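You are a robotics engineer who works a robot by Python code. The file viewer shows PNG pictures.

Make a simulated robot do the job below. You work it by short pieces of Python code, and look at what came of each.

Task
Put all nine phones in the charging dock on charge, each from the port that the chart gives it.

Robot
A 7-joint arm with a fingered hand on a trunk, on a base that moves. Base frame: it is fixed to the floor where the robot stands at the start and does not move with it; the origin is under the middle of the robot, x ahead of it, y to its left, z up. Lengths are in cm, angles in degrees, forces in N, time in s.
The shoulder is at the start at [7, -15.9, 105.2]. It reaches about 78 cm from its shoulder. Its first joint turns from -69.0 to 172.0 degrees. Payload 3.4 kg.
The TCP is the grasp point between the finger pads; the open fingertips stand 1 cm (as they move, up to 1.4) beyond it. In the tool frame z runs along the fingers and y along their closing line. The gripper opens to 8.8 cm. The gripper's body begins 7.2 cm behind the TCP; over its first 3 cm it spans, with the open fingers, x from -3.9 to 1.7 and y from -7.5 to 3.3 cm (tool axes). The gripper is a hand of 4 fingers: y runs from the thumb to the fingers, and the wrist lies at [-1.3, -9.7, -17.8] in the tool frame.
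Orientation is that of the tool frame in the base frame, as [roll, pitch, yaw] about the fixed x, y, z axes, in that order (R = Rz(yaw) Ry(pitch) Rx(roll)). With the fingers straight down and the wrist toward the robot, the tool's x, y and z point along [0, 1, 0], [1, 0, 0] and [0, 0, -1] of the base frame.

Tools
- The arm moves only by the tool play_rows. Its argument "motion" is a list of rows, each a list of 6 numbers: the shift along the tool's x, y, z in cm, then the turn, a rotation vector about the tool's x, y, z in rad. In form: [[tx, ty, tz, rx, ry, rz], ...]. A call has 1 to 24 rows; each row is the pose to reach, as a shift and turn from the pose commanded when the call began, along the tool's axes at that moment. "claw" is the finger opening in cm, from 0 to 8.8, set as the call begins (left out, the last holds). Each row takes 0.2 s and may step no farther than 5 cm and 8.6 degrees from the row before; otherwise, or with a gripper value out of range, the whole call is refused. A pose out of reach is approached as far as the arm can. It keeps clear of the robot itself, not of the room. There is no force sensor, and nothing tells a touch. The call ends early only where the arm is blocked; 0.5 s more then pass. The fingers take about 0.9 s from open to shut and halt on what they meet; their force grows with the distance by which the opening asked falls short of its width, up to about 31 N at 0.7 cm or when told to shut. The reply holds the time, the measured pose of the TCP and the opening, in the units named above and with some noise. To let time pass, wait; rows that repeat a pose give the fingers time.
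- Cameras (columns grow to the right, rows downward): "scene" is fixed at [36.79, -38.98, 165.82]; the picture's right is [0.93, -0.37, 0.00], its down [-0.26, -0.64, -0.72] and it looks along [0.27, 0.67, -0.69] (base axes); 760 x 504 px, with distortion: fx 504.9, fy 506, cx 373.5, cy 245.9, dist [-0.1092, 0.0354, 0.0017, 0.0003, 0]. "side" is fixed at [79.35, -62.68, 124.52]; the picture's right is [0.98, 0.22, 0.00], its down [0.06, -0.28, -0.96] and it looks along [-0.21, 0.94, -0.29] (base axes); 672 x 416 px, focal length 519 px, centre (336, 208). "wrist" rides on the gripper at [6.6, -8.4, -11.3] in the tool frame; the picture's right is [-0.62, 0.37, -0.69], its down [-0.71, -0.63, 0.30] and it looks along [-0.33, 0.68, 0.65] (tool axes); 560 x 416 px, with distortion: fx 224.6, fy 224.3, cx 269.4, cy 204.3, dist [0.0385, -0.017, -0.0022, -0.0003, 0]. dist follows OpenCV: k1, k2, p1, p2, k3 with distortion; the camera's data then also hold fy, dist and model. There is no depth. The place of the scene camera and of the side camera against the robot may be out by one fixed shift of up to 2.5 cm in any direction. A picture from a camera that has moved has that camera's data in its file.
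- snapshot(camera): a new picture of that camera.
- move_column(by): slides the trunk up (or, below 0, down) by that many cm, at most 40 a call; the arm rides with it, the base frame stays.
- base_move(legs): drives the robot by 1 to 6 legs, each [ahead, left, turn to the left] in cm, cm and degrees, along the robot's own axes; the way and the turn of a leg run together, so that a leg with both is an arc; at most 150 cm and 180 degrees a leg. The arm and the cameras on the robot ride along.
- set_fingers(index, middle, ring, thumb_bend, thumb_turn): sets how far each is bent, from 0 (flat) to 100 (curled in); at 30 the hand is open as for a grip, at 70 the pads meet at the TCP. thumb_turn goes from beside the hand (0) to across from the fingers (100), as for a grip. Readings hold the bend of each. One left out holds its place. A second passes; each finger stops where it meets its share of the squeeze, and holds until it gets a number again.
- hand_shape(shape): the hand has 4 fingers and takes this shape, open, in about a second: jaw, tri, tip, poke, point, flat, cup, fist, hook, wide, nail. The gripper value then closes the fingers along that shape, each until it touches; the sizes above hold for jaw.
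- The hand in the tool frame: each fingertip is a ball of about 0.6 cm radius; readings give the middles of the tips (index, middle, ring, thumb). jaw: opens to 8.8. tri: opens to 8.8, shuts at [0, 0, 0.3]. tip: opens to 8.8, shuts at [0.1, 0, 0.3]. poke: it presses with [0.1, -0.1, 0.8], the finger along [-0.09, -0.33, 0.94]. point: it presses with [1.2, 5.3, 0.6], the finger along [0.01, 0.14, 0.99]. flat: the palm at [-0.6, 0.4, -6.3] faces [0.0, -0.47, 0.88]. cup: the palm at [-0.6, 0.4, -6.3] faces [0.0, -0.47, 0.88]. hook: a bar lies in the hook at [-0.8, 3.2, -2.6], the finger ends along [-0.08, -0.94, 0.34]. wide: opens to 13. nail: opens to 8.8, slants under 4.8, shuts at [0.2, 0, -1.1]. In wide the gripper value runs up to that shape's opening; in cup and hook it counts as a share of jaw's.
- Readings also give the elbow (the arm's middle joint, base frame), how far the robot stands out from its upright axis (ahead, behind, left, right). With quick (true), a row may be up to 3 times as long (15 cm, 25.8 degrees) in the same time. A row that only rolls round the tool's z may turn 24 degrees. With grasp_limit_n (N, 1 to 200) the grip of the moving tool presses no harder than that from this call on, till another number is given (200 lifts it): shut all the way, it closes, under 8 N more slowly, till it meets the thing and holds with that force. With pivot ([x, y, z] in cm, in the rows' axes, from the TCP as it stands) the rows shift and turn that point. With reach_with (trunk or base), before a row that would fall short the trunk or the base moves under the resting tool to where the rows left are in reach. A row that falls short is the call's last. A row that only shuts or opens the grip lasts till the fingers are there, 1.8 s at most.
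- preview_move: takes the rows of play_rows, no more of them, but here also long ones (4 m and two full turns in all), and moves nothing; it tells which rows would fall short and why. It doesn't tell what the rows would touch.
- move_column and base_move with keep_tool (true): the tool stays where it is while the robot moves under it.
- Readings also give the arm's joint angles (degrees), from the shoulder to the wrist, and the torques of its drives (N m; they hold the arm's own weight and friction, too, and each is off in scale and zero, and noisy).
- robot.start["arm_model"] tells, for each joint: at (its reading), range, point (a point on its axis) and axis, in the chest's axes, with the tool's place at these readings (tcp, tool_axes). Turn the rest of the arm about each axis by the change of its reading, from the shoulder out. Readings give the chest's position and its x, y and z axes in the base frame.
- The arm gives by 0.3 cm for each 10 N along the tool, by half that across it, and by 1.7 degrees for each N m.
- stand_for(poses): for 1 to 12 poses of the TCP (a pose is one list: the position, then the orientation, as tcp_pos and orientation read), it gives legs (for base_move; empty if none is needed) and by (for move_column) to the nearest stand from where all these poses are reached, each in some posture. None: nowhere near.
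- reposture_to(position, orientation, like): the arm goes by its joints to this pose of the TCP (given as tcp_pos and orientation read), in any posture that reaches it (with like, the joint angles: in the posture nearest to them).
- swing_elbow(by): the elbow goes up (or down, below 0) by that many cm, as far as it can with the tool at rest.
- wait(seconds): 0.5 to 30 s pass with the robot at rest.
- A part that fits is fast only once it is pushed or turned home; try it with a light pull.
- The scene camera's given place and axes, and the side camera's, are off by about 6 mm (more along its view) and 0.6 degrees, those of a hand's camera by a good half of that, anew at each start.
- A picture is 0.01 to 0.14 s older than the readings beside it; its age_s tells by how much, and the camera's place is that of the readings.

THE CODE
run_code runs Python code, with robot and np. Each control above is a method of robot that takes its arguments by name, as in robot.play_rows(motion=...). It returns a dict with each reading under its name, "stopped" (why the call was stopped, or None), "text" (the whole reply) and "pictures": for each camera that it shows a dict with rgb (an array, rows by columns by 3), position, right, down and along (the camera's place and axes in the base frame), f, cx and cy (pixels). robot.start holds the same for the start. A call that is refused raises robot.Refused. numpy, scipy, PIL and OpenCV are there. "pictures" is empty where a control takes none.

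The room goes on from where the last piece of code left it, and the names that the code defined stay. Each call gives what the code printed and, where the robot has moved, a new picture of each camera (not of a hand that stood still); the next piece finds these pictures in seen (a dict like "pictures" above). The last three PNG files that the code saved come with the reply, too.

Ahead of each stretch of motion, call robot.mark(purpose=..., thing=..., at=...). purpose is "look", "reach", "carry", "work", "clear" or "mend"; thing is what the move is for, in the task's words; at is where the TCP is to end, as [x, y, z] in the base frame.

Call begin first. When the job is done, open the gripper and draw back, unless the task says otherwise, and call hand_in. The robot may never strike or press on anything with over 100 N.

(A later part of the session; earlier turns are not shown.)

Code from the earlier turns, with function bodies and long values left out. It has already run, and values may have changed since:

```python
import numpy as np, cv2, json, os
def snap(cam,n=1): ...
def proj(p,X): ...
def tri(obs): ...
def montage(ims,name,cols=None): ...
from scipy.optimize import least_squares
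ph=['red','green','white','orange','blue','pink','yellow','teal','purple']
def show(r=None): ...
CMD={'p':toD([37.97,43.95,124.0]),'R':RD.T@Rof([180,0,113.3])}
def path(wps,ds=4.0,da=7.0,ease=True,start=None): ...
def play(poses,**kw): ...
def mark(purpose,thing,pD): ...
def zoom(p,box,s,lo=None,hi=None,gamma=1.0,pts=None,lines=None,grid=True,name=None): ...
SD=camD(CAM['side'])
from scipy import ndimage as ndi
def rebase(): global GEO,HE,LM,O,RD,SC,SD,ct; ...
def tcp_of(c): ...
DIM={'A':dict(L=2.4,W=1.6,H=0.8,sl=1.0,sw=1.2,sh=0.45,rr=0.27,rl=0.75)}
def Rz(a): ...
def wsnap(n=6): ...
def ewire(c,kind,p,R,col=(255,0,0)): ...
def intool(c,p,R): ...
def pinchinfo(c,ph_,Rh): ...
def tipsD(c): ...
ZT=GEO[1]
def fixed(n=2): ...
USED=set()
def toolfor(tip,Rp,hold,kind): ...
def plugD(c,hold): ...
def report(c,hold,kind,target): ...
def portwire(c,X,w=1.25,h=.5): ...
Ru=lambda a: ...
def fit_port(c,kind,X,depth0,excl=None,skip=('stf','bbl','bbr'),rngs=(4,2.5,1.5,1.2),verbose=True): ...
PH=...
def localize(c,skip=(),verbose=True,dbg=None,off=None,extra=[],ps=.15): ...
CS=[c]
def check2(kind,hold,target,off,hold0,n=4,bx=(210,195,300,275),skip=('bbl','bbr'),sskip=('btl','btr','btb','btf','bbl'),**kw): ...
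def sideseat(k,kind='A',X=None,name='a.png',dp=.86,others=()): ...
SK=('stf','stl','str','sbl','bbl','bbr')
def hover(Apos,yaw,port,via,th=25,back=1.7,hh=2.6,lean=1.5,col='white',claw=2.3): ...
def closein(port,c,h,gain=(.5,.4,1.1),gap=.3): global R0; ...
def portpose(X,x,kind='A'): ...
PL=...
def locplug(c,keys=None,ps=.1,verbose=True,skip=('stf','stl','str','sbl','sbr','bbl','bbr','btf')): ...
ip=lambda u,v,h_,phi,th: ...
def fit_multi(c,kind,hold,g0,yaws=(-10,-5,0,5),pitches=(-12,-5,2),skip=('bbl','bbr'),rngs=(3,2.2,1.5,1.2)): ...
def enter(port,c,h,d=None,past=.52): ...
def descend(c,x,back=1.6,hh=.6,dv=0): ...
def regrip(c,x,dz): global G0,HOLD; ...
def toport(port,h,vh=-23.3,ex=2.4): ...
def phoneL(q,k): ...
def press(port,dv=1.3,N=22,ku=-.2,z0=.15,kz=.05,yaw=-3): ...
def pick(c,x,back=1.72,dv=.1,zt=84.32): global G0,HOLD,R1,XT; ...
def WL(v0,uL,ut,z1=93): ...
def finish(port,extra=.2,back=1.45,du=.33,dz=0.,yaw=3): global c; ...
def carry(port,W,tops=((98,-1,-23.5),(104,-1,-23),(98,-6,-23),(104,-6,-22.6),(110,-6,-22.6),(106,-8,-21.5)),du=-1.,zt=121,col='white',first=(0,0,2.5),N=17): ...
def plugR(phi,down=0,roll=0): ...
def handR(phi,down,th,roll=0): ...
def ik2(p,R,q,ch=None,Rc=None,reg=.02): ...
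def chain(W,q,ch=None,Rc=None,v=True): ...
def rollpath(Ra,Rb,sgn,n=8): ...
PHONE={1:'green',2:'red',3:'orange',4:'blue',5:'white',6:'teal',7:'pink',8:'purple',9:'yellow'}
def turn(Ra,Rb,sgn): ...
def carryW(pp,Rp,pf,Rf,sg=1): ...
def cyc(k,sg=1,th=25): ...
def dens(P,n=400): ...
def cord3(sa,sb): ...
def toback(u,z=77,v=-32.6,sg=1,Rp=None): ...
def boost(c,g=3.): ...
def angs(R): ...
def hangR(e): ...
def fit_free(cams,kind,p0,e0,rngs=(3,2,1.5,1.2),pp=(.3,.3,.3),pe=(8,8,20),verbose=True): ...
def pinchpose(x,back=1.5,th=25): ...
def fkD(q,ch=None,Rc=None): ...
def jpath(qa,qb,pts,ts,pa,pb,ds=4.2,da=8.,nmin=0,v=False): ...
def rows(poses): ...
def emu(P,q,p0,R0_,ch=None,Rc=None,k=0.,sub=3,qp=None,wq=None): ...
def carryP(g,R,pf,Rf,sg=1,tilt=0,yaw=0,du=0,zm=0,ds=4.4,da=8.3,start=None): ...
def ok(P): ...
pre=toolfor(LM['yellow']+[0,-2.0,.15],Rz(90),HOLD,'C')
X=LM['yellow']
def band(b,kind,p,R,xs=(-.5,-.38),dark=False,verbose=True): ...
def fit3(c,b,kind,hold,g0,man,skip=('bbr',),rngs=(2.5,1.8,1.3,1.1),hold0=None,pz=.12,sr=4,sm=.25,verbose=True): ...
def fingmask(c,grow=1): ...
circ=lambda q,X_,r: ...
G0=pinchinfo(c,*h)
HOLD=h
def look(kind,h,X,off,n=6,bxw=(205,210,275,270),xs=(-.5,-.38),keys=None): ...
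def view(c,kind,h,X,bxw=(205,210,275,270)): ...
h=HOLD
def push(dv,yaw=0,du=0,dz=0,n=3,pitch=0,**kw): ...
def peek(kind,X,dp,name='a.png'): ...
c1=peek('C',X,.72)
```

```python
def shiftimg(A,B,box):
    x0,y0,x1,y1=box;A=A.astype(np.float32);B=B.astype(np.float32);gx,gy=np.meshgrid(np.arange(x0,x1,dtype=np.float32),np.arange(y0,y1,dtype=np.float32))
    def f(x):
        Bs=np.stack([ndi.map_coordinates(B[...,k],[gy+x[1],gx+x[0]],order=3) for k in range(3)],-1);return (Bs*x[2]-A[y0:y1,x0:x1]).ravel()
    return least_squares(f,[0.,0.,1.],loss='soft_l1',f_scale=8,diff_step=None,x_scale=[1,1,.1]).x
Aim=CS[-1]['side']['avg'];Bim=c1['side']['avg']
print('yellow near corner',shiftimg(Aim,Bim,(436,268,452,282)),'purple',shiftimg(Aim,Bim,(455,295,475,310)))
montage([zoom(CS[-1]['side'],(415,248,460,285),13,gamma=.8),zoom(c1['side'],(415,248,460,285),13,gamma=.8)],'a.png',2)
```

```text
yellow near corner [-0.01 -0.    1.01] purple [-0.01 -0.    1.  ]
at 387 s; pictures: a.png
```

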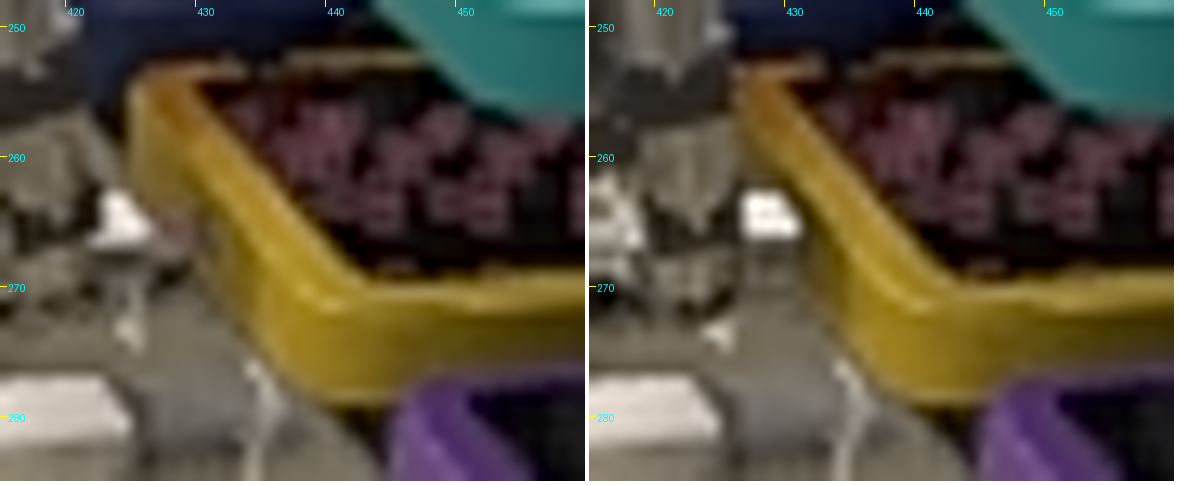

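```python
push(.55,yaw=-1.5,du=0,dz=0.02,n=2)
def letgo(name,kind):
    p0,R0_=CMD['p'].copy(),CMD['R'].copy()
    mark('clear','plug in the %s phone'%name,p0+[0,-3.6,2.6])
    play([(p0+[0,-.1,0],R0_)],claw=2.0,grasp_limit_n=12)
    play([(p0+[0,-.6,.6],R0_),(p0+[0,-1.9,1.7],R0_),(p0+[0,-3.6,2.6],R0_)]);show();USED.add(name)
    c=localize(wsnap(6),off=np.array([0,-.15,0]));X=LM[name]
    x_,p_=fit_port(c,kind,X,DIM[kind]['sl'],fingmask(c),skip=SK+('sl','sr','sf','btf'));PH[name]=(kind,)+p_
    uv=proj(c,X)[0];l=zoom(c,(uv[0]-25,uv[1]-25,uv[0]+50,uv[1]+45),8.5,gamma=.9);l2=zoom(c,(uv[0]-25,uv[1]-25,uv[0]+50,uv[1]+45),8.5,gamma=.9,lines=ewire(c,kind,*p_),pts=[m[2] for m in c['M']]);montage([l,l2],'b.png')
    sideseat(0,kind,X,dp=DIM[kind]['sl']);return c
PH={};print(SK)
c=letgo('yellow','C')
```

```text
F [ 0.41  2.94 -0.52] adv [0.03 1.14 0.01] open 0.62 tips [0.05, 0.86, 0.31] [0.29, -0.91, 0.2]
('stf', 'stl', 'str', 'sbl', 'bbl', 'bbr')
t 390.1 tcpD [ 9.69 -4.8  95.24] ori [-179.6, -20.9, 19.0] open 1.86 stopped None 
 q [130.1, 1.3, -8.5, 94.6, 113.4, 33.7, -27.4] tau [14.26, -1.5, -0.7, -3.72, -0.17, 0.29, -0.13] 
 tips [[0.14, 1.55, 0.34], [-0.77, -0.19, -4.05], [-2.18, -0.58, -4.74], [0.04, -1.75, 0.3]] bend [60.0, 93.0, 95.0, 62.0, 100.0] elbow [ -4.27 -31.08 133.68] chest [7.47, 18.71, 117.7]
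Traceback (most recent call last):
  File "code229", line 12, in <module>
    c=letgo('yellow','C')
  File "code229", line 7, in letgo
    c=localize(wsnap(6),off=np.array([0,-.15,0]));X=LM[name]
  File "code62", line 30, in localize
    E=scr2(c,rg);Rr=rim_obs(c,2*rg) if it and len(E)>5 else [];E+=[(LM[m[0]]+m[1],)+m[2:] for m in Rr]
  File "code62", line 4, in scr2
    img=c.setdefault('_f32',c['avg'].astype(np.float32));out=[];a,b=PH['a'],PH['b'];t=np.linspace(-.28,.28,5)
                                                                    ~~^^^^^
KeyError: 'a'
at 390 s; pictures: scene, wrist, side
```

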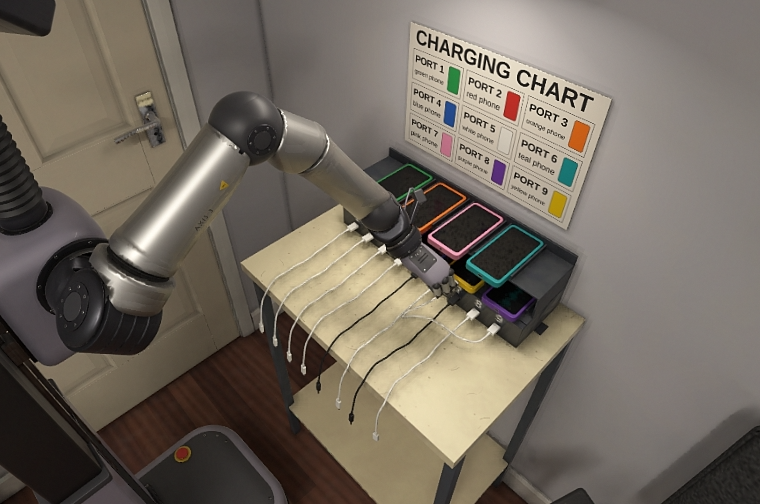

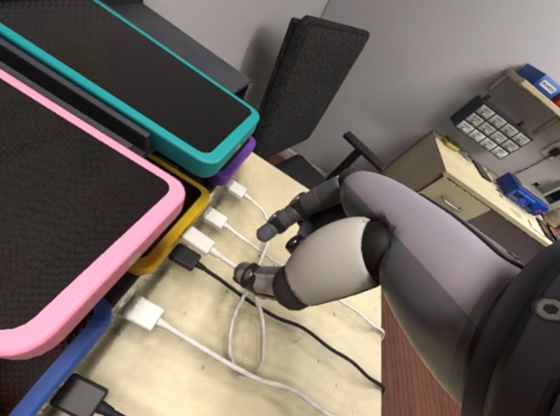

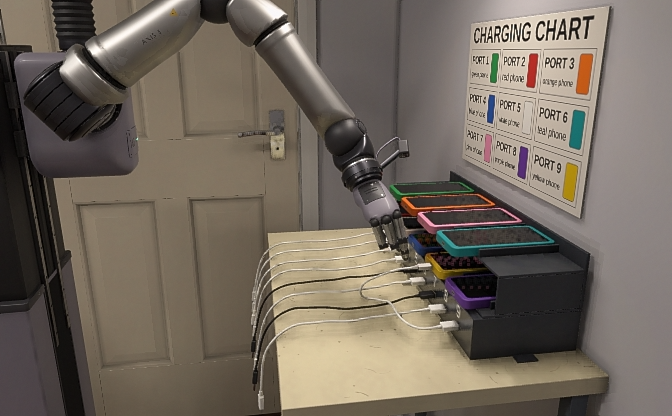

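```python
import linecache
vals=set()
for cc in CS[-6:]:
    for e in cc['E']:
        k=min(ph,key=lambda k:abs(LM[k][0]-e[0][0])+5*abs(LM[k][2]+.7-e[0][2]));vals.add(tuple(np.round(np.abs(e[0]-LM[k]),4)))
V=np.array(sorted(vals));print([ (v,n) for v,n in zip(*np.unique(V[:,0],return_counts=True)) if n>1],[ (v,n) for v,n in zip(*np.unique(V[:,1],return_counts=True)) if n>1],[ (v,n) for v,n in zip(*np.unique(V[:,2],return_counts=True)) if n>1])
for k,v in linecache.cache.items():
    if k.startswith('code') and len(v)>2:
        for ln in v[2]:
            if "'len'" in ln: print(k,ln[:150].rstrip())
```

```text
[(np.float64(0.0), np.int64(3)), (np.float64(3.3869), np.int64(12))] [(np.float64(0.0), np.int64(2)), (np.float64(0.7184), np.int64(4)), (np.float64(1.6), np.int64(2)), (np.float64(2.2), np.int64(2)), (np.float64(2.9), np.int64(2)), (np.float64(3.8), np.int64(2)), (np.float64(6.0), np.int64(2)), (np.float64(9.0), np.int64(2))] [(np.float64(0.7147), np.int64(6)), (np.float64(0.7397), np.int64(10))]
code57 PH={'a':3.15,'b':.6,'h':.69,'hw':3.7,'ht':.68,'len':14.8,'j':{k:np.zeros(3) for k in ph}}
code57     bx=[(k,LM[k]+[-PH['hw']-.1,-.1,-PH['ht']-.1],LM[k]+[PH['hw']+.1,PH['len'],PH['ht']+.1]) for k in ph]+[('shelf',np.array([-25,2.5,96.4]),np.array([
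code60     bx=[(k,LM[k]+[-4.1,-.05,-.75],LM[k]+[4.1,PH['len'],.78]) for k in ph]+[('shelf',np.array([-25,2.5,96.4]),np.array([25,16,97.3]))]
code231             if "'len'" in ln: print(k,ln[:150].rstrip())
at 390 s; pictures: none, as the robot has not moved
```

```python
PH={'a':3.3869,'b':.7184,'h':.7147,'lip':.025,'hw':3.7,'ht':.68,'len':14.8,'j':{k:np.zeros(3) for k in ph}}
SEAT={}
def seatcheck(name,kind,keys=None):
    c=localize(wsnap(8),off=np.array([0,-.15,0]));X=LM[name]
    if keys: c=locplug(c,keys=keys)
    x_,p_=fit_port(c,kind,X,DIM[kind]['sl'],fingmask(c),skip=('stf','stl','str','sbl','sbr','bbr','sl','sr','sf','btf'),rngs=(3,2,1.5,1.2));SEAT[name]=(kind,)+p_
    uv=proj(c,X)[0];bx=(uv[0]-20,uv[1]-22,uv[0]+45,uv[1]+40);l=zoom(c,bx,9,gamma=.9);l2=zoom(c,bx,9,gamma=.9,lines=ewire(c,kind,*p_)+[portwire(c,X,.97,.35)],pts=[m[2] for m in c['M']]);montage([l,l2],'b.png')
    sideseat(0,kind,X,dp=DIM[kind]['sl']);return c
def letgo(name,kind,keys=None):
    p0,R0_=CMD['p'].copy(),CMD['R'].copy()
    mark('clear','plug in the %s phone'%name,p0+[0,-3.6,2.6])
    play([(p0+[0,-.1,0],R0_)],claw=2.0,grasp_limit_n=12)
    play([(p0+[0,-.6,.6],R0_),(p0+[0,-1.9,1.7],R0_),(p0+[0,-3.6,2.6],R0_)]);show();USED.add(name)
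    return seatcheck(name,kind,keys)
c=seatcheck('yellow','C',keys=[5,6,7,8]);print(c['eres'])
```

```text
loc +- [0.02 0.02 0.04] pts 0/1 edges 32/32 | tcp [ 9.64 -4.9  95.2 ] off [-0.04 -0.29  0.12] [-0.19  0.11  0.06]
with plugs 31 shift [ 0.01 -0.01 -0.02] +- [0.02 0.01 0.01] off [-0.03 -0.27  0.09]
depth,du,dz,roll,pitch,yaw [ 0.66  0.01  0.    2.07 -3.02 -3.51] +- [0.03 0.02 0.03 1.54 4.82 2.37] rms 0.38 10
[('btl', -0.1), ('btl', -0.0), ('btl', -0.1), ('bbl', 0.5), ('bbl', 1.1), ('btr', -0.1), ('btr', 0.1), ('btr', -0.1), ('btb', -0.1), ('btb', 0.1)]
at 390 s; pictures: b.png, a.png
```

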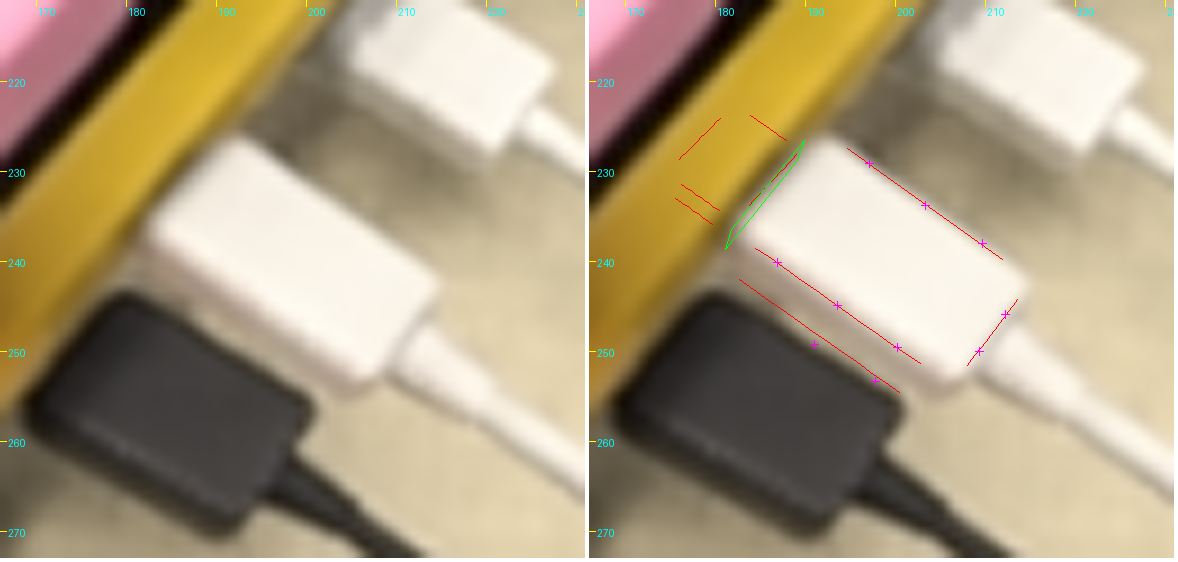

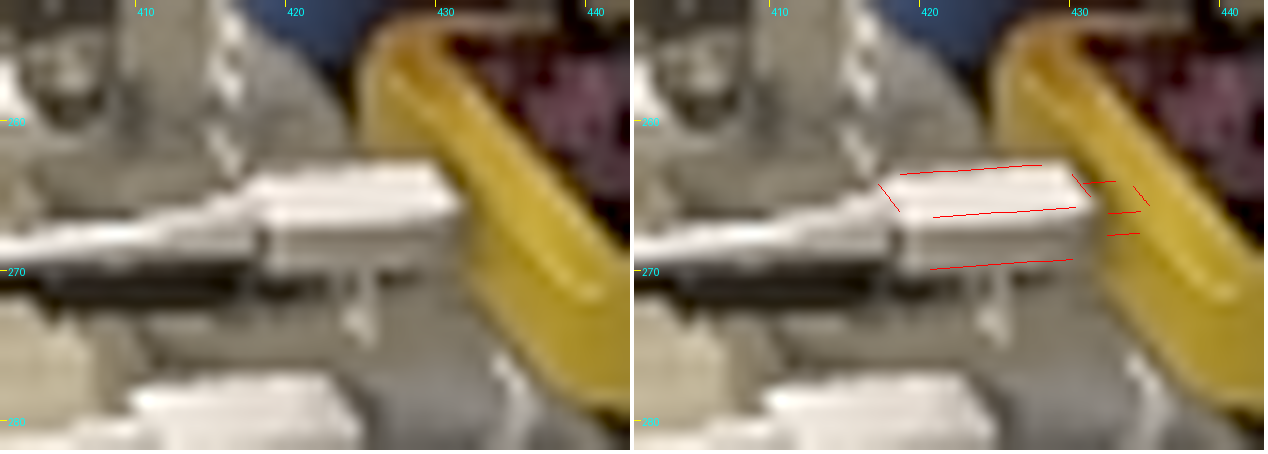

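```python
PL['yellow']=SEAT['yellow']
a,b=fixed(16)
montage([zoom(a,(360,420,395,455),16,gamma=.9),zoom(b,(243,381,278,416),16,gamma=.9)],'a.png',2)
zoom(a,(370,270,520,380),7,name='b.png')
```

```text
at 390 s; pictures: a.png, b.png
```

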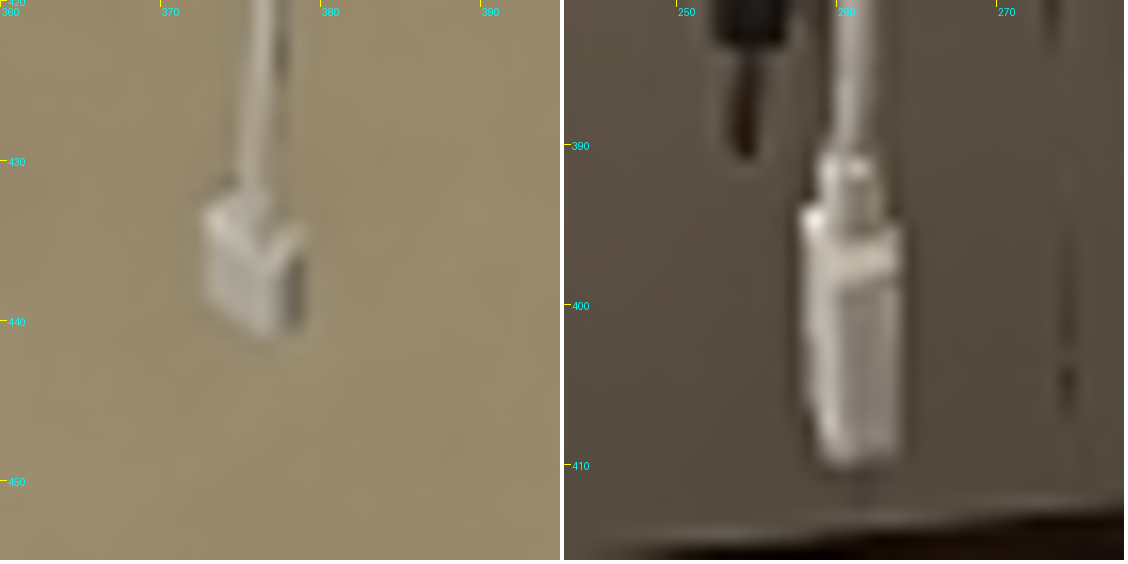

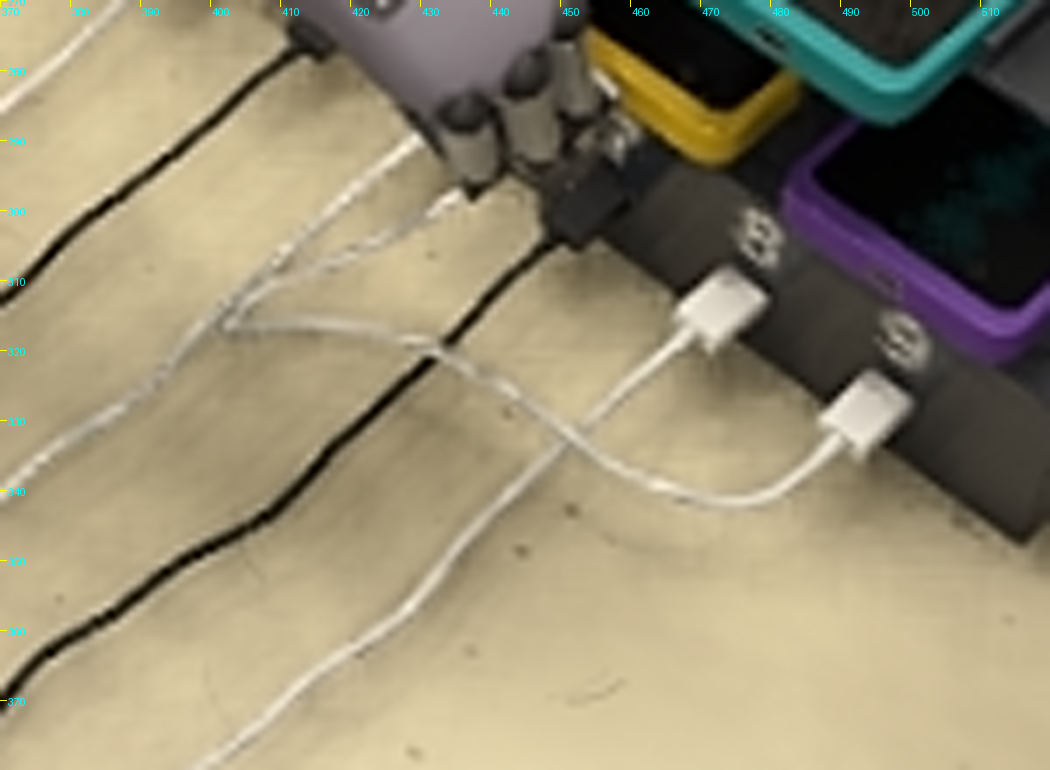

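```python
def hangfix(a,b,kind,ra,rb,tws=(-15,0,15),e0=(-4,0),side_w=1.,show_=True):
    Xr,res=tri([(a,ra),(b,rb)]);print('rear',Xr,res);out=[]
    aa=boost(a,2);bb=boost(b,1.5)
    for tw in tws:
        e=np.r_[e0,tw];p0=Xr+hangR(e)[:,0]*DIM[kind]['L']
        x,sc=fit_free([(bb,None,('stf','btf','btb','stl','str','sbl','sbr'),side_w),(aa,None,('stf','btf','stl','str','sbl','sbr','sl','sr','sf'),.6)],kind,p0,e,rngs=(1.5,1.2,1.),pp=(.12,.15,.08),pe=(5,3,12));out.append((sc,x,bb['M'],aa['M']))
    sc,x,Mb,Ma=max(out,key=lambda o:o[0]);T_=[]
    for q,M in((a,Ma),(b,Mb)):
        uv=proj(q,x[:3]+[0,0,1])[0];T_.append(zoom(q,(uv[0]-12,uv[1]-15,uv[0]+12,uv[1]+15),20,lines=ewire(q,kind,x[:3],hangR(x[3:])),pts=[m[2] for m in M]))
    montage(T_,'a.png',2);return x
X8=hangfix(a,b,'C',(376,434.3),(260.9,396),tws=(0,8,15,22),e0=(0,0))
def backP(hov,Rh,sg=1,tilt=0,yaw=0,du=0,zm=0,ds=4.4,da=8.3):
    pf,Rf=CMD['p'].copy(),CMD['R'].copy();T=turn(Rh,Rf,sg);u=hov[0];uf,zf=pf[0],pf[2]
    def O(t): w=np.sin(np.pi*t);return Rz(yaw*w)@Ru(tilt*w)@T(t)
    K=[((uf*.8+u*.2+du*.7,-13,zf+1.5+zm*.7),.9),((u*.7+uf*.3+du,-23,max(95,zf-3)+zm),.66),((u+du*.4,-29.5,90.5),.42),((u,-32.3,83.5),.2),(hov+[0,-1,3],.04),(hov,0)]
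    return path([(np.array(p,float),O(t)) for p,t in K],ds=ds,da=da,ease=False)
```

```text
rear [ 15.56 -27.48  75.69] [array([ 0., -0.]), array([-0.,  0.])]
hang [ 15.54 -27.52  73.56  -5.16  -0.09   2.49] +- [0.07 0.08 0.08 2.66 2.8  5.53] score 2.9 of [4, 4]
hang [ 15.56 -27.5   73.53  -0.15   0.39  14.12] +- [0.08 0.04 0.08 1.98 2.82 1.9 ] score 5.7 of [6, 4]
hang [ 15.56 -27.5   73.53  -0.19   0.4   14.3 ] +- [0.08 0.04 0.08 1.98 2.82 1.89] score 5.7 of [6, 4]
hang [ 15.56 -27.5   73.53  -0.18   0.39  14.45] +- [0.08 0.04 0.08 1.97 2.82 1.89] score 5.7 of [6, 4]
at 390 s; pictures: a.png
```

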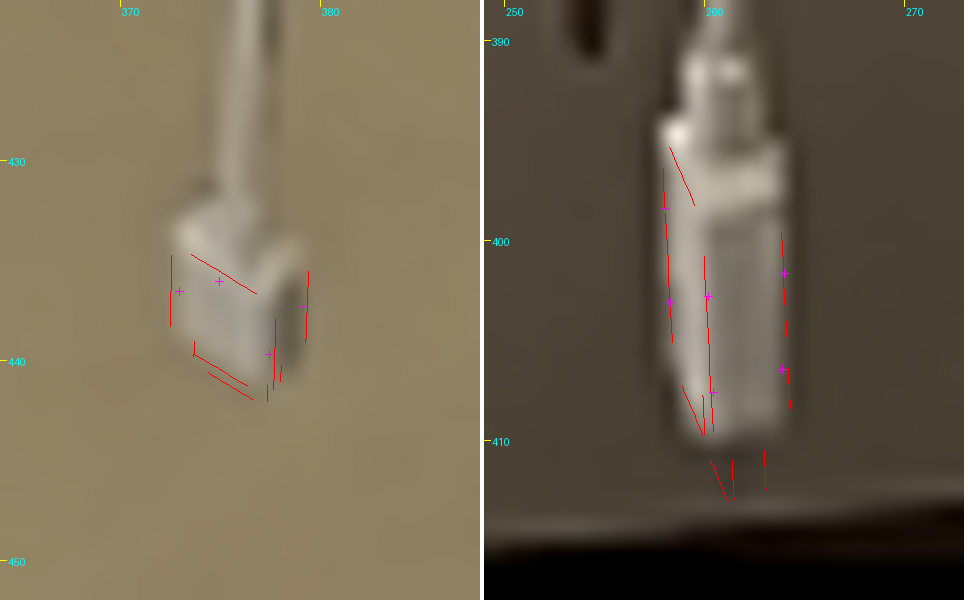

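```python
def findpath(fn,cands,tail=[]):
    for cd in cands:
        P=fn(*cd);r=ok(P+tail)
        print(cd,len(P),r)
        if r=='OK' and len(P)<=25: return P
def gohang(k,x,kind,off=np.array([-.1,-.1,.1]),cands=None,deep=.12,back=1.5,dist=2.0):
    g,R=pinchpose(x,back);nz=hangR(x[3:])[:,2];g=g-off-nz*deep;hov=g+nz*dist
    P=findpath(lambda *cd:backP(hov,R,*cd),cands or [(1,5,18,3),(1,0,0,2),(1,0,20,0),(1,10,20,4),(1,0,-15,0)],[(g,R)])
    if P is None: return
    mark('reach','%s plug of the port %d cable'%('USB-C' if kind=='C' else 'round',k),g)
    play(P,claw=2.2);show();return hanglook(x,kind)
def hanglook(x,kind):
    c=wsnap(6);c['tcp']=tcp_of(c);a,b=fixed(8);tp=tipsD(c)+[0,0,ZT];c['tp']=tp;c['side']=b;c['scene']=a;print('tips',tp,'cmd off',c['tcp'][0]-CMD['p'])
    uv=proj(c,x[:3]+[0,0,1])[0];Lw=ewire(c,kind,x[:3],hangR(x[3:]))
    i1=zoom(c,(uv[0]-35,uv[1]-30,uv[0]+40,uv[1]+30),8,lo=25,hi=190,lines=Lw)
    uv=proj(b,x[:3]+[0,0,1])[0];i2=zoom(b,(uv[0]-27,uv[1]-17,uv[0]+10,uv[1]+13),16,gamma=.75,lines=ewire(b,kind,x[:3],hangR(x[3:]))+[circ(b,t_,.6) for t_ in tp])
    i3=zoom(b,(uv[0]-27,uv[1]-17,uv[0]+10,uv[1]+13),16,gamma=.75)
    uv=proj(a,x[:3]+[0,0,1])[0];i4=zoom(a,(uv[0]-22,uv[1]-12,uv[0]+15,uv[1]+18),16,gamma=.9,lines=ewire(a,kind,x[:3],hangR(x[3:]))+[circ(a,t_,.6) for t_ in tp])
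    montage([i1,i2,i4,i3],'a.png',2);return c
c=gohang(8,X8,'C')
```

```text
(1, 5, 18, 3) 22 OK
t 397.3 tcpD [ 15.9  -29.56  75.21] ori [179.0, 64.8, -145.0] open 1.97 stopped None 
 q [144.5, 135.7, 18.4, 74.2, 134.9, 72.5, -11.4] tau [0.96, -7.41, 3.42, 1.23, 0.38, 0.39, -0.2] 
 tips [[-0.04, 1.67, 0.39], [-0.77, -0.19, -4.05], [-2.18, -0.58, -4.74], [0.04, -1.75, 0.3]] bend [59.0, 93.0, 95.0, 61.0, 100.0] elbow [ 16.07 -62.81 100.27] chest [7.46, 18.34, 117.69]
tips [[ 14.12 -29.55  74.99]
 [ 17.46 -28.8   74.92]] cmd off [-0.27 -0.01 -0.04]
at 397 s; pictures: scene, wrist, side, a.png
```

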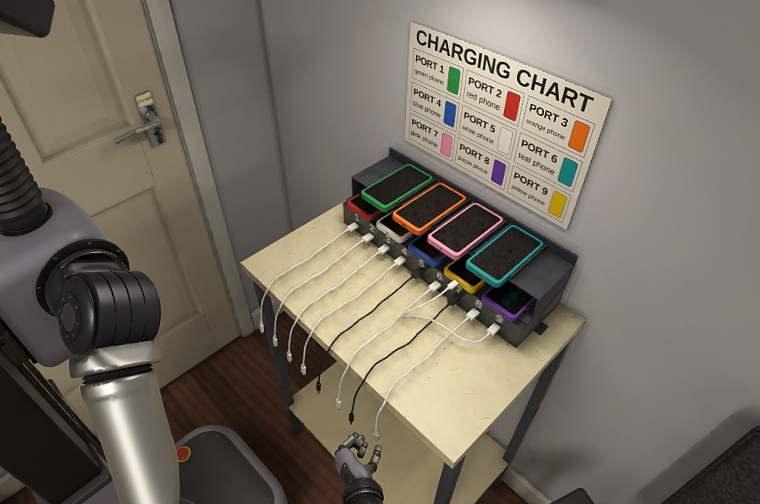

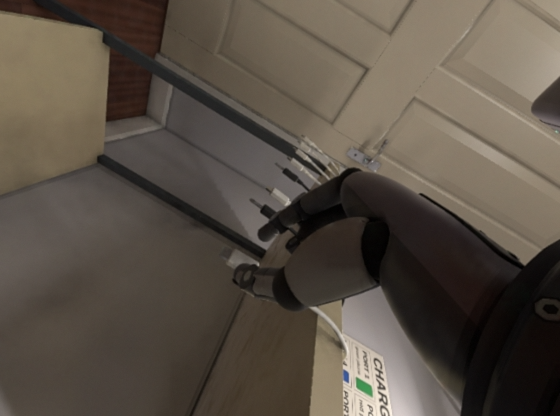

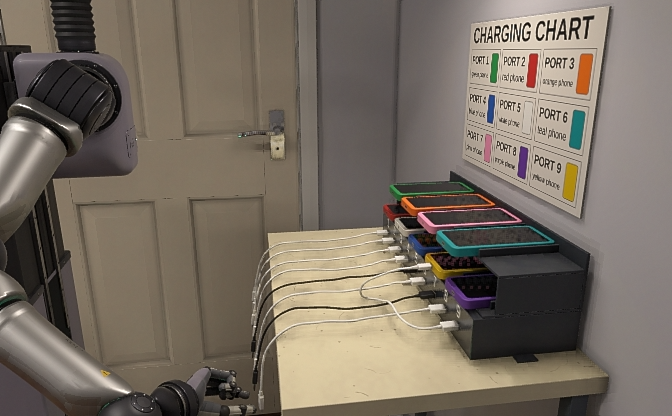

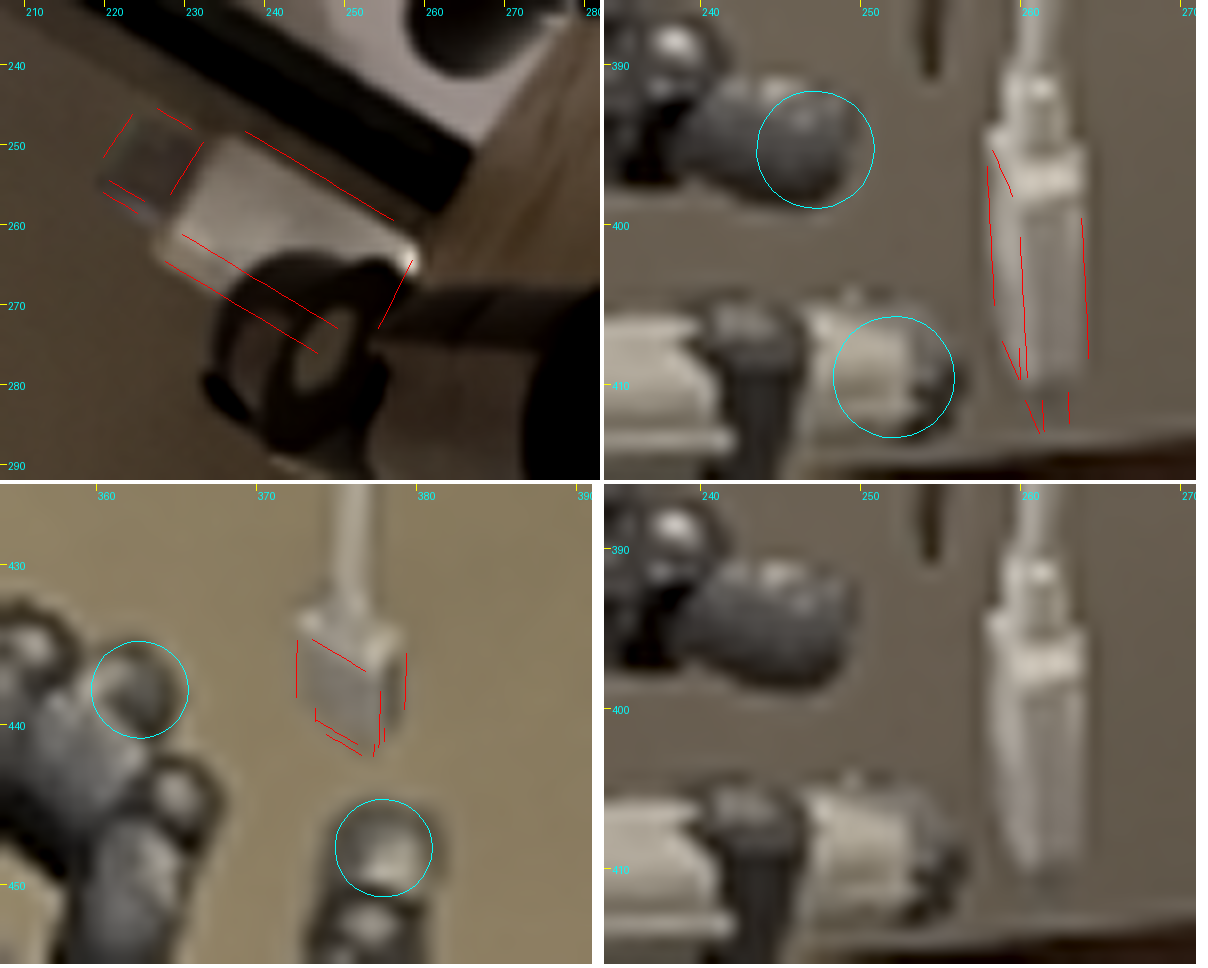

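```python
def goin(c,x,kind,adj=(0,0,0),deep=.12,back=1.5,dR=None):
    Rpl=hangR(x[3:]);tg=x[:3]-Rpl[:,0]*back-Rpl[:,2]*deep+np.array(adj);d=tg-c['tp'].mean(0);print('move',d)
    p0,R0_=CMD['p'].copy(),CMD['R'].copy();R1=R0_ if dR is None else dR@R0_;lat=d-Rpl[:,2]*(d@Rpl[:,2])
    play([(p0+lat*.8+(d-lat)*.25,R1),(p0+lat+(d-lat)*.65,R1),(p0+d,R1)]);return hanglook(x,kind)
def grab(c,x,kind,N=8):
    global HOLD,G0
    play([(CMD['p'],CMD['R'])],claw=0,grasp_limit_n=N);show()
    c=hanglook(x,kind);HOLD=intool(c,x[:3],hangR(x[3:]));G0=pinchinfo(c,*HOLD);print(G0);return c
c=goin(c,X8,'C',adj=(0,.05,0))
```

```text
move [-0.25  1.85  0.08]
tips [[ 13.95 -27.73  75.07]
 [ 17.29 -26.98  75.  ]] cmd off [-0.19 -0.04 -0.03]
at 398 s; pictures: scene, wrist, side, a.png
```

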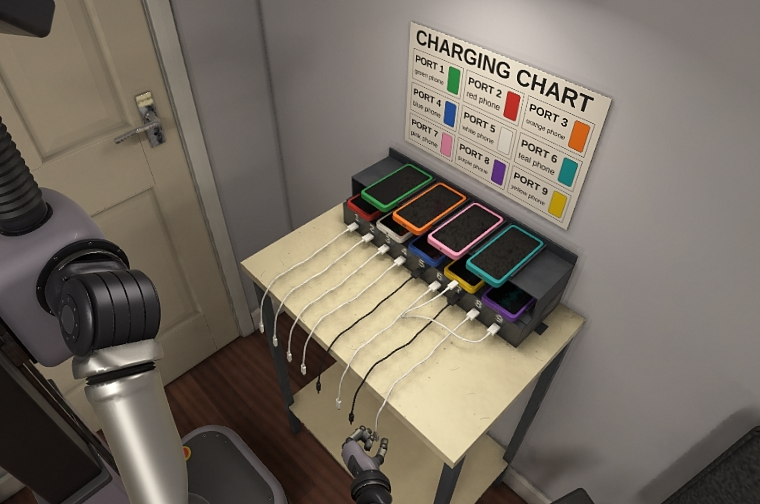

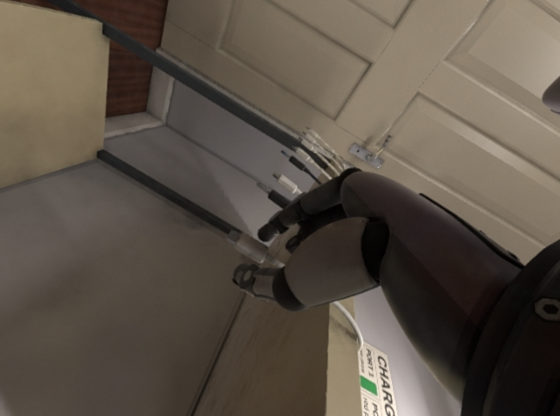

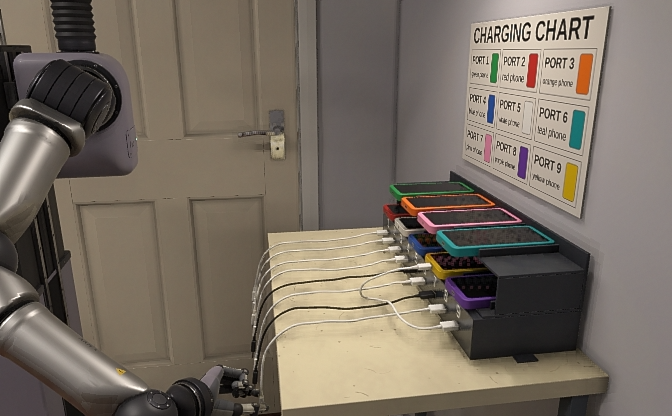

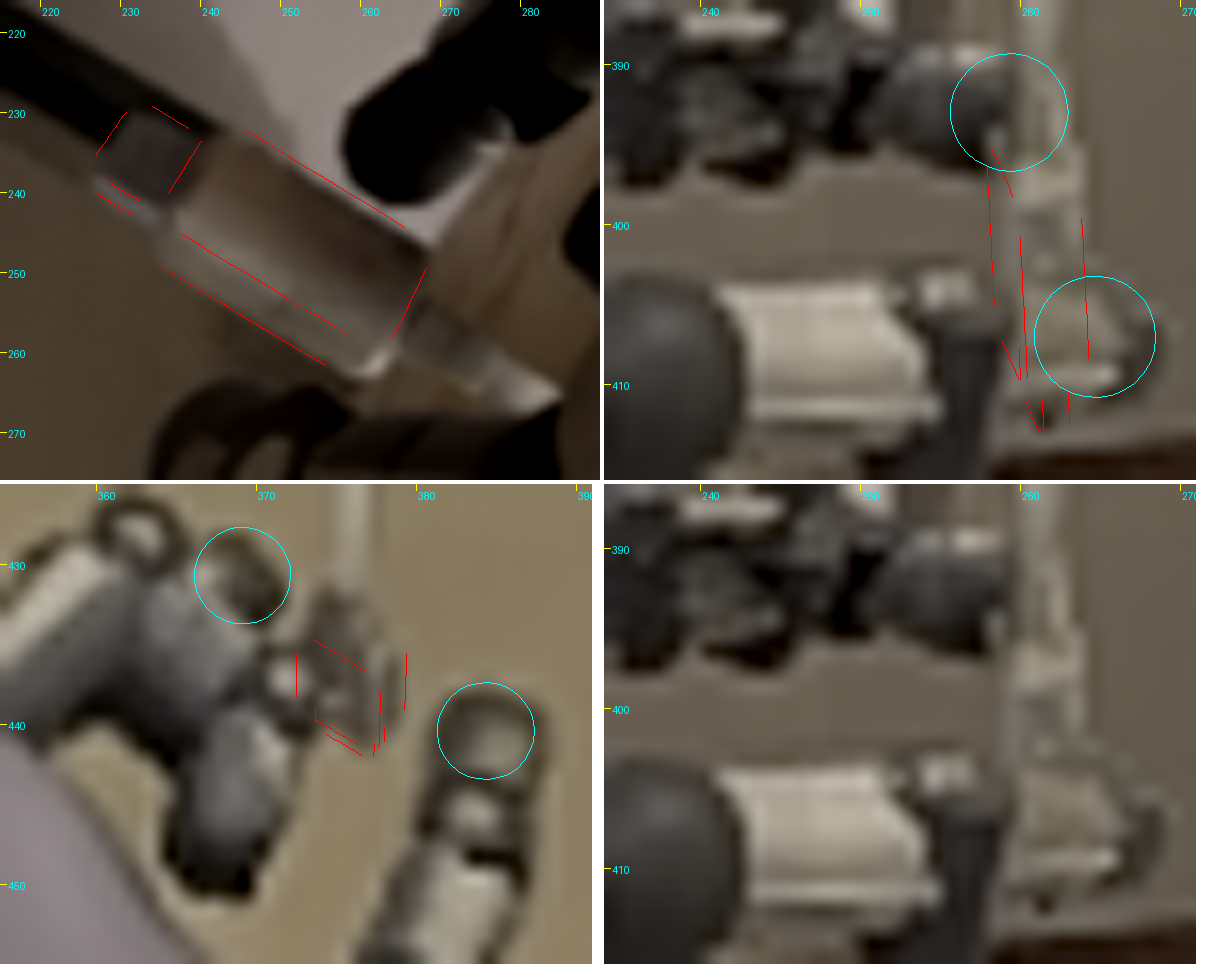

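```python
c=grab(c,X8,'C',N=9)
def plancarry(k,kind,cands=None,gap=2.0):
    global pre
    X=LM[PHONE[k]];pre=toolfor(X+[0,-gap-.2,.05],Rz(90),HOLD,kind);g,R=CMD['p'].copy(),CMD['R'].copy()
    return findpath(lambda *cd:carryP(g,R,pre[0],pre[1],*cd),cands or [(1,0,0,1),(1,5,18,3),(1,0,20,0),(1,10,20,4),(1,0,-15,0)],[(pre[0]+[0,3.6,0],Rz(-6)@pre[1])])
P=plancarry(8,'C')
```

```text
t 399.8 tcpD [ 15.75 -27.78  75.28] ori [179.0, 64.8, -145.0] open 0.48 stopped None 
 q [148.1, 134.9, 16.3, 72.9, 134.3, 71.9, -10.0] tau [1.16, -7.63, 3.66, 1.5, 0.45, 0.28, -0.18] 
 tips [[0.07, 0.87, 0.42], [-0.79, -0.36, -4.56], [-2.05, -0.64, -5.2], [-0.03, -1.0, 0.29]] bend [66.0, 98.0, 99.0, 67.0, 100.0] elbow [ 16.27 -61.26 100.18] chest [7.47, 18.35, 117.69]
tips [[ 14.71 -27.55  74.96]
 [ 16.54 -27.15  75.09]] cmd off [-0.2  -0.04 -0.02]
[[-1.42 -0.84 -0.16]
 [-1.56  1.03 -0.1 ]]
(1, 0, 0, 1) 22 OK
at 400 s; pictures: scene, wrist, side, a.png
```

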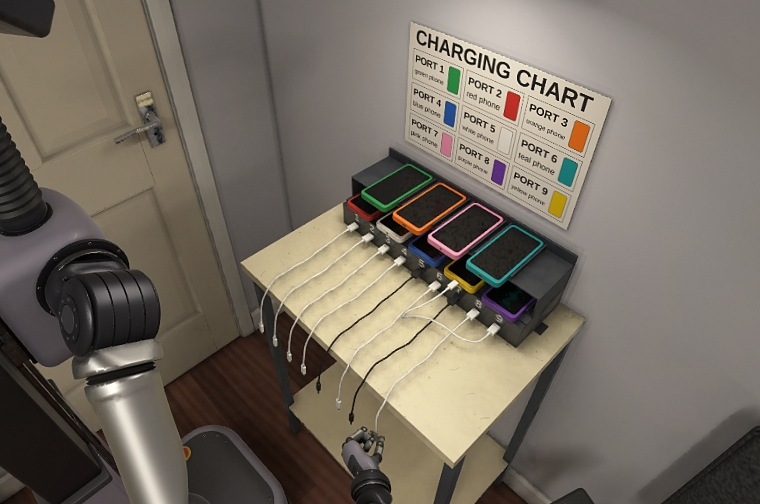

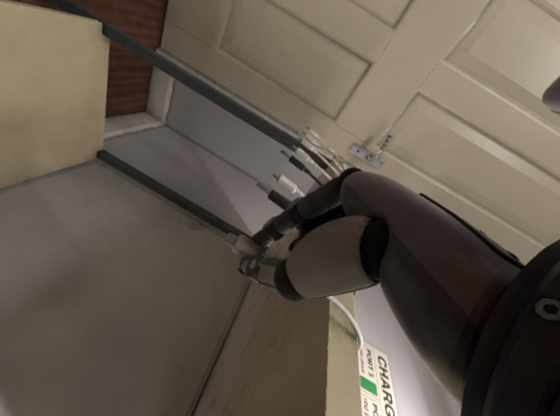

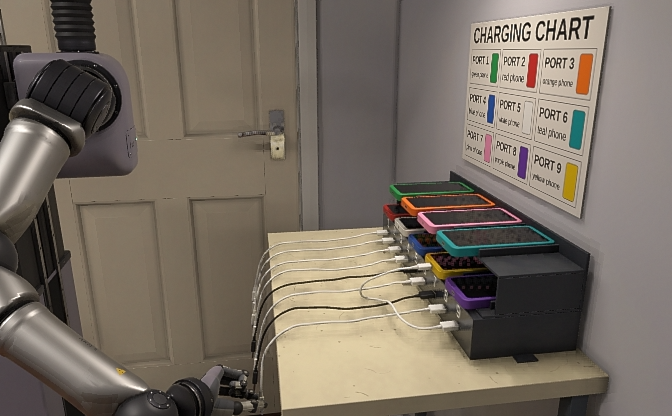

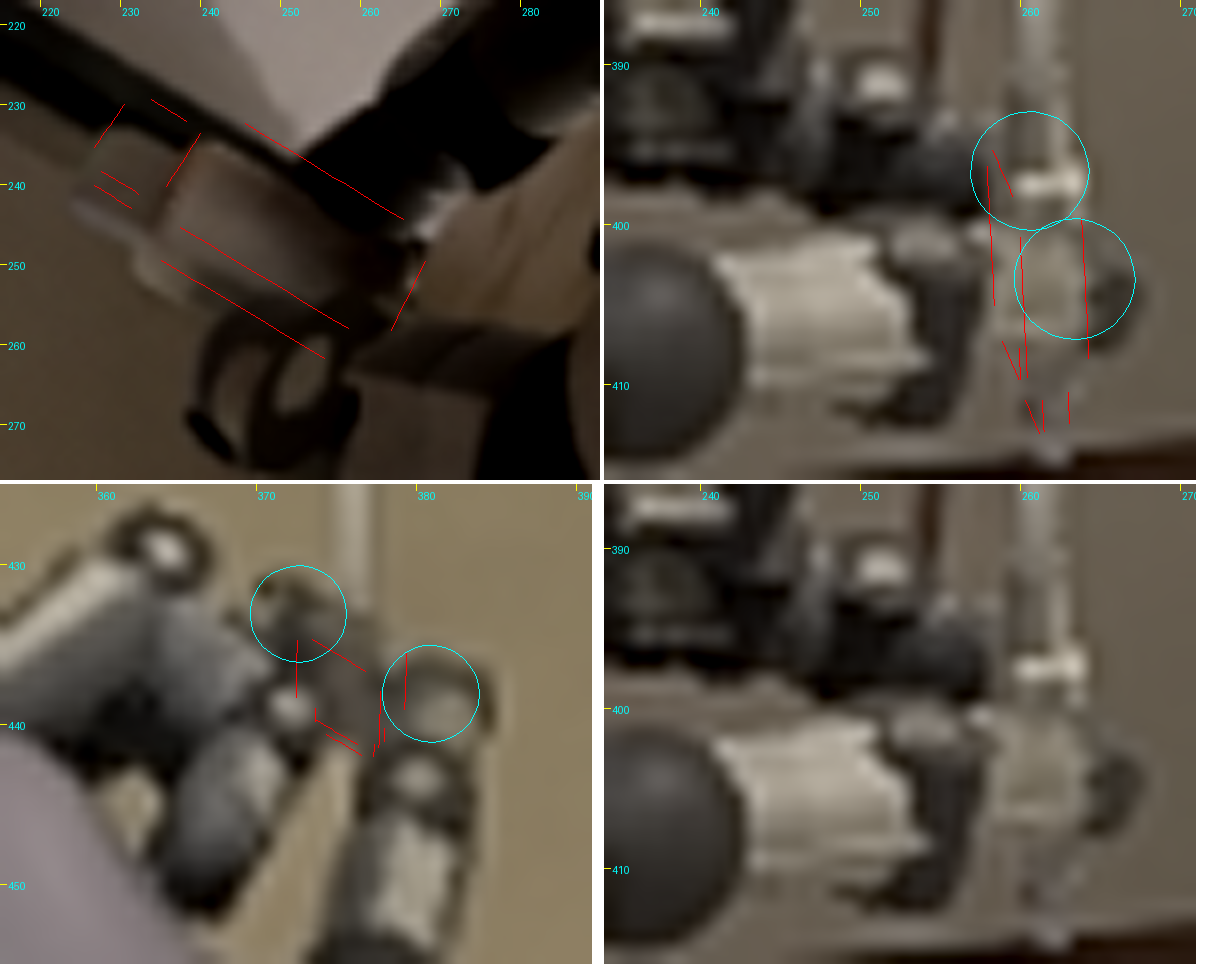

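```python
def docarry(k,kind,P,N=15,keys=None):
    global X,h,c
    X=LM[PHONE[k]];mark('carry','%s plug of the port %d cable to the %s phone'%('USB-C' if kind=='C' else 'round',k,PHONE[k]),P[-1][0])
    play(P,claw=0,grasp_limit_n=N);show()
    c=localize(wsnap(6),off=np.array([0,-.2,0]))
    if keys: c=locplug(c,keys=keys)
    h=fit_multi(c,kind,HOLD,G0,yaws=(-6,0,6),pitches=(-8,0,8))
    b=dict(SD);s=snap('side',10);b['avg']=s['avg'];b['rgb']=s['rgb'];b.pop('_f32',None);c['side']=b;CS.append(c)
    report(c,h,kind,X);view(c,kind,h,X)
docarry(8,'C',P,keys=[7,8,9,'yellow'])
```

```text
t 404.9 tcpD [19.05 -4.24 92.64] ori [-179.9, -25.1, 21.4] open 0.42 stopped None 
 q [105.3, 61.6, 52.7, 90.1, 51.1, 71.2, -37.3] tau [11.11, -2.67, 5.07, -1.79, -0.52, -0.01, -0.13] 
 tips [[0.07, 0.87, 0.42], [-0.69, -0.15, -4.84], [-2.12, -0.35, -5.52], [0.23, -1.05, 0.28]] bend [66.0, 100.0, 100.0, 68.0, 100.0] elbow [ 18.73 -38.12 119.68] chest [7.48, 18.5, 117.28]
loc +- [0.02 0.02 0.02] pts 3/5 edges 22/26 | tcp [19.02 -4.31 92.46] off [-0.12  0.2   0.03] [0.19 0.31 0.13]
with plugs 27 shift [-0.04 -0.04  0.03] +- [0.02 0.01 0.01] off [-0.15  0.19  0.06]
multi score 9.1 of 10 turn from hold [ 0.48 -1.34  1.01] tip [ 2.1  -0.05  1.17]
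tip-target [-0.23 -1.93  0.13] roll,pitch(down+),yaw [ 0.76 -1.63  1.18]
at 405 s; pictures: scene, wrist, side, a.png
```

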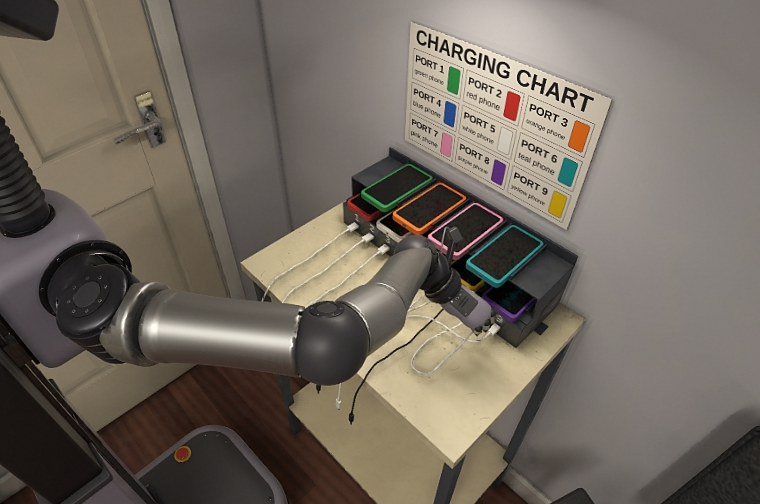

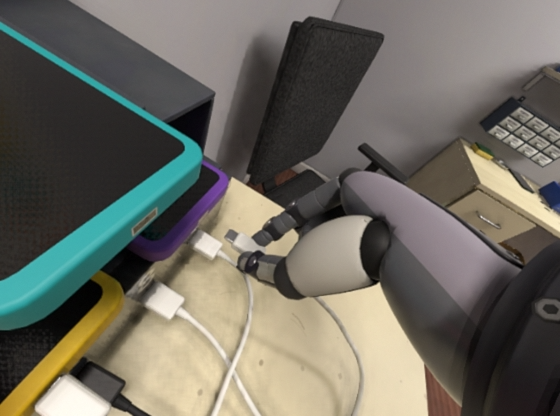

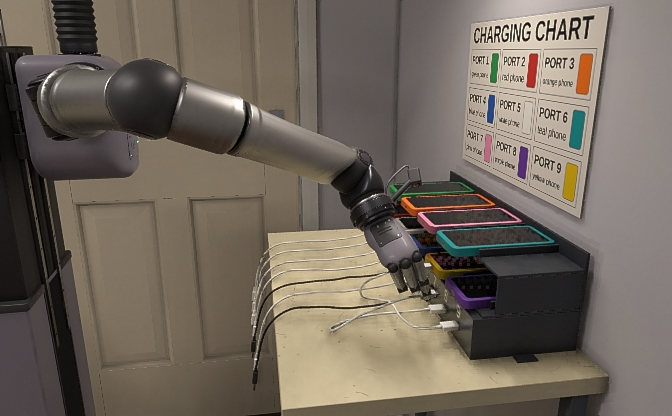

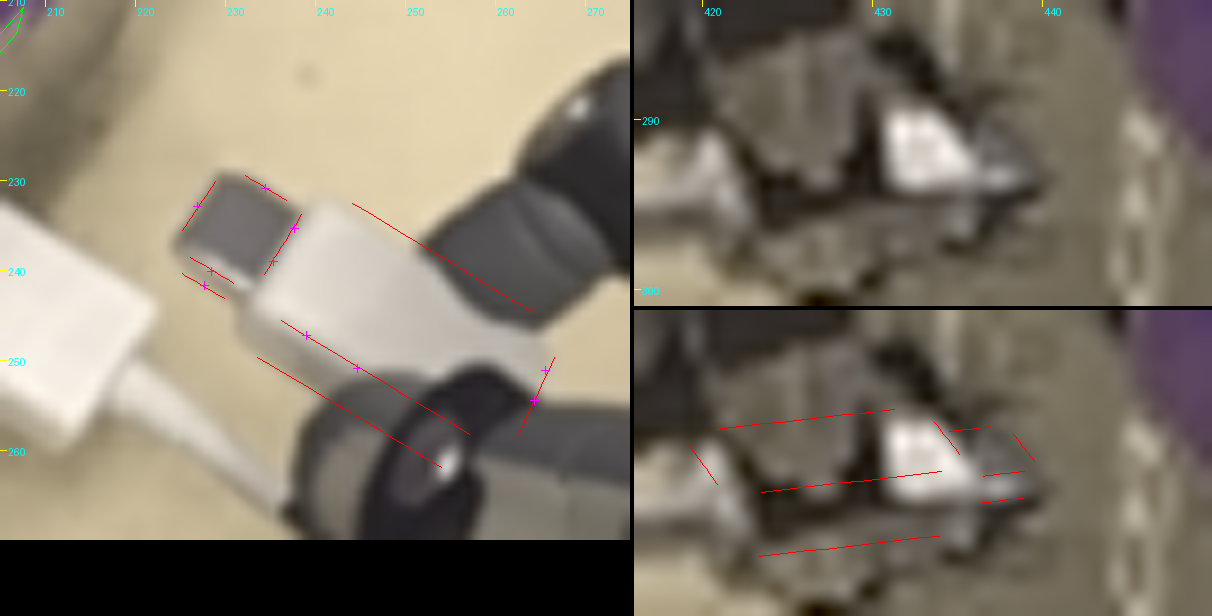

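```python
def refit(c,h,kind,X,extra=[],xs=(-.38,-.28),pz=.25,bias=.1):
    global HOLD,G0
    b=c['side'];man=[(p_,col,row-bias) for p_,col,row in band(b,kind,*plugD(c,h),xs=xs)] if xs else []
    h=fit3(c,b,kind,h,pinchinfo(c,*h),man+extra,hold0=h,pz=pz);report(c,h,kind,X);G0=pinchinfo(c,*h);HOLD=h;print(G0);view(c,kind,h,X);return h
b=c['side'];zoom(b,(400,280,445,305),22,gamma=.75,name='b.png')
h=refit(c,h,'C',X)
```

```text
band x -0.38 col 431.9 centre off 1.00 width 4.10 hi 200
band x -0.28 col 432.6 centre off 1.20 width 4.50 hi 194
d [ 0.    0.04  0.12 -2.63  0.56 -1.26] +- [0.01 0.04 0.07 2.1  3.5  1.98] side [ 0.06 -0.13] [('btl', -0.1), ('btl', 0.3), ('bbl', -0.1), ('stl', 0.0), ('sbl', -0.2), ('str', 0.1), ('btf', 0.0), ('btf', 0.1), ('btb', 0.1), ('stf', -0.3)]
tip-target [-0.14 -1.93  0.  ] roll,pitch(down+),yaw [-1.84 -1.08 -0.08]
[[-1.49 -0.83 -0.04]
 [-1.41  1.08  0.22]]
at 405 s; pictures: b.png, a.png
```

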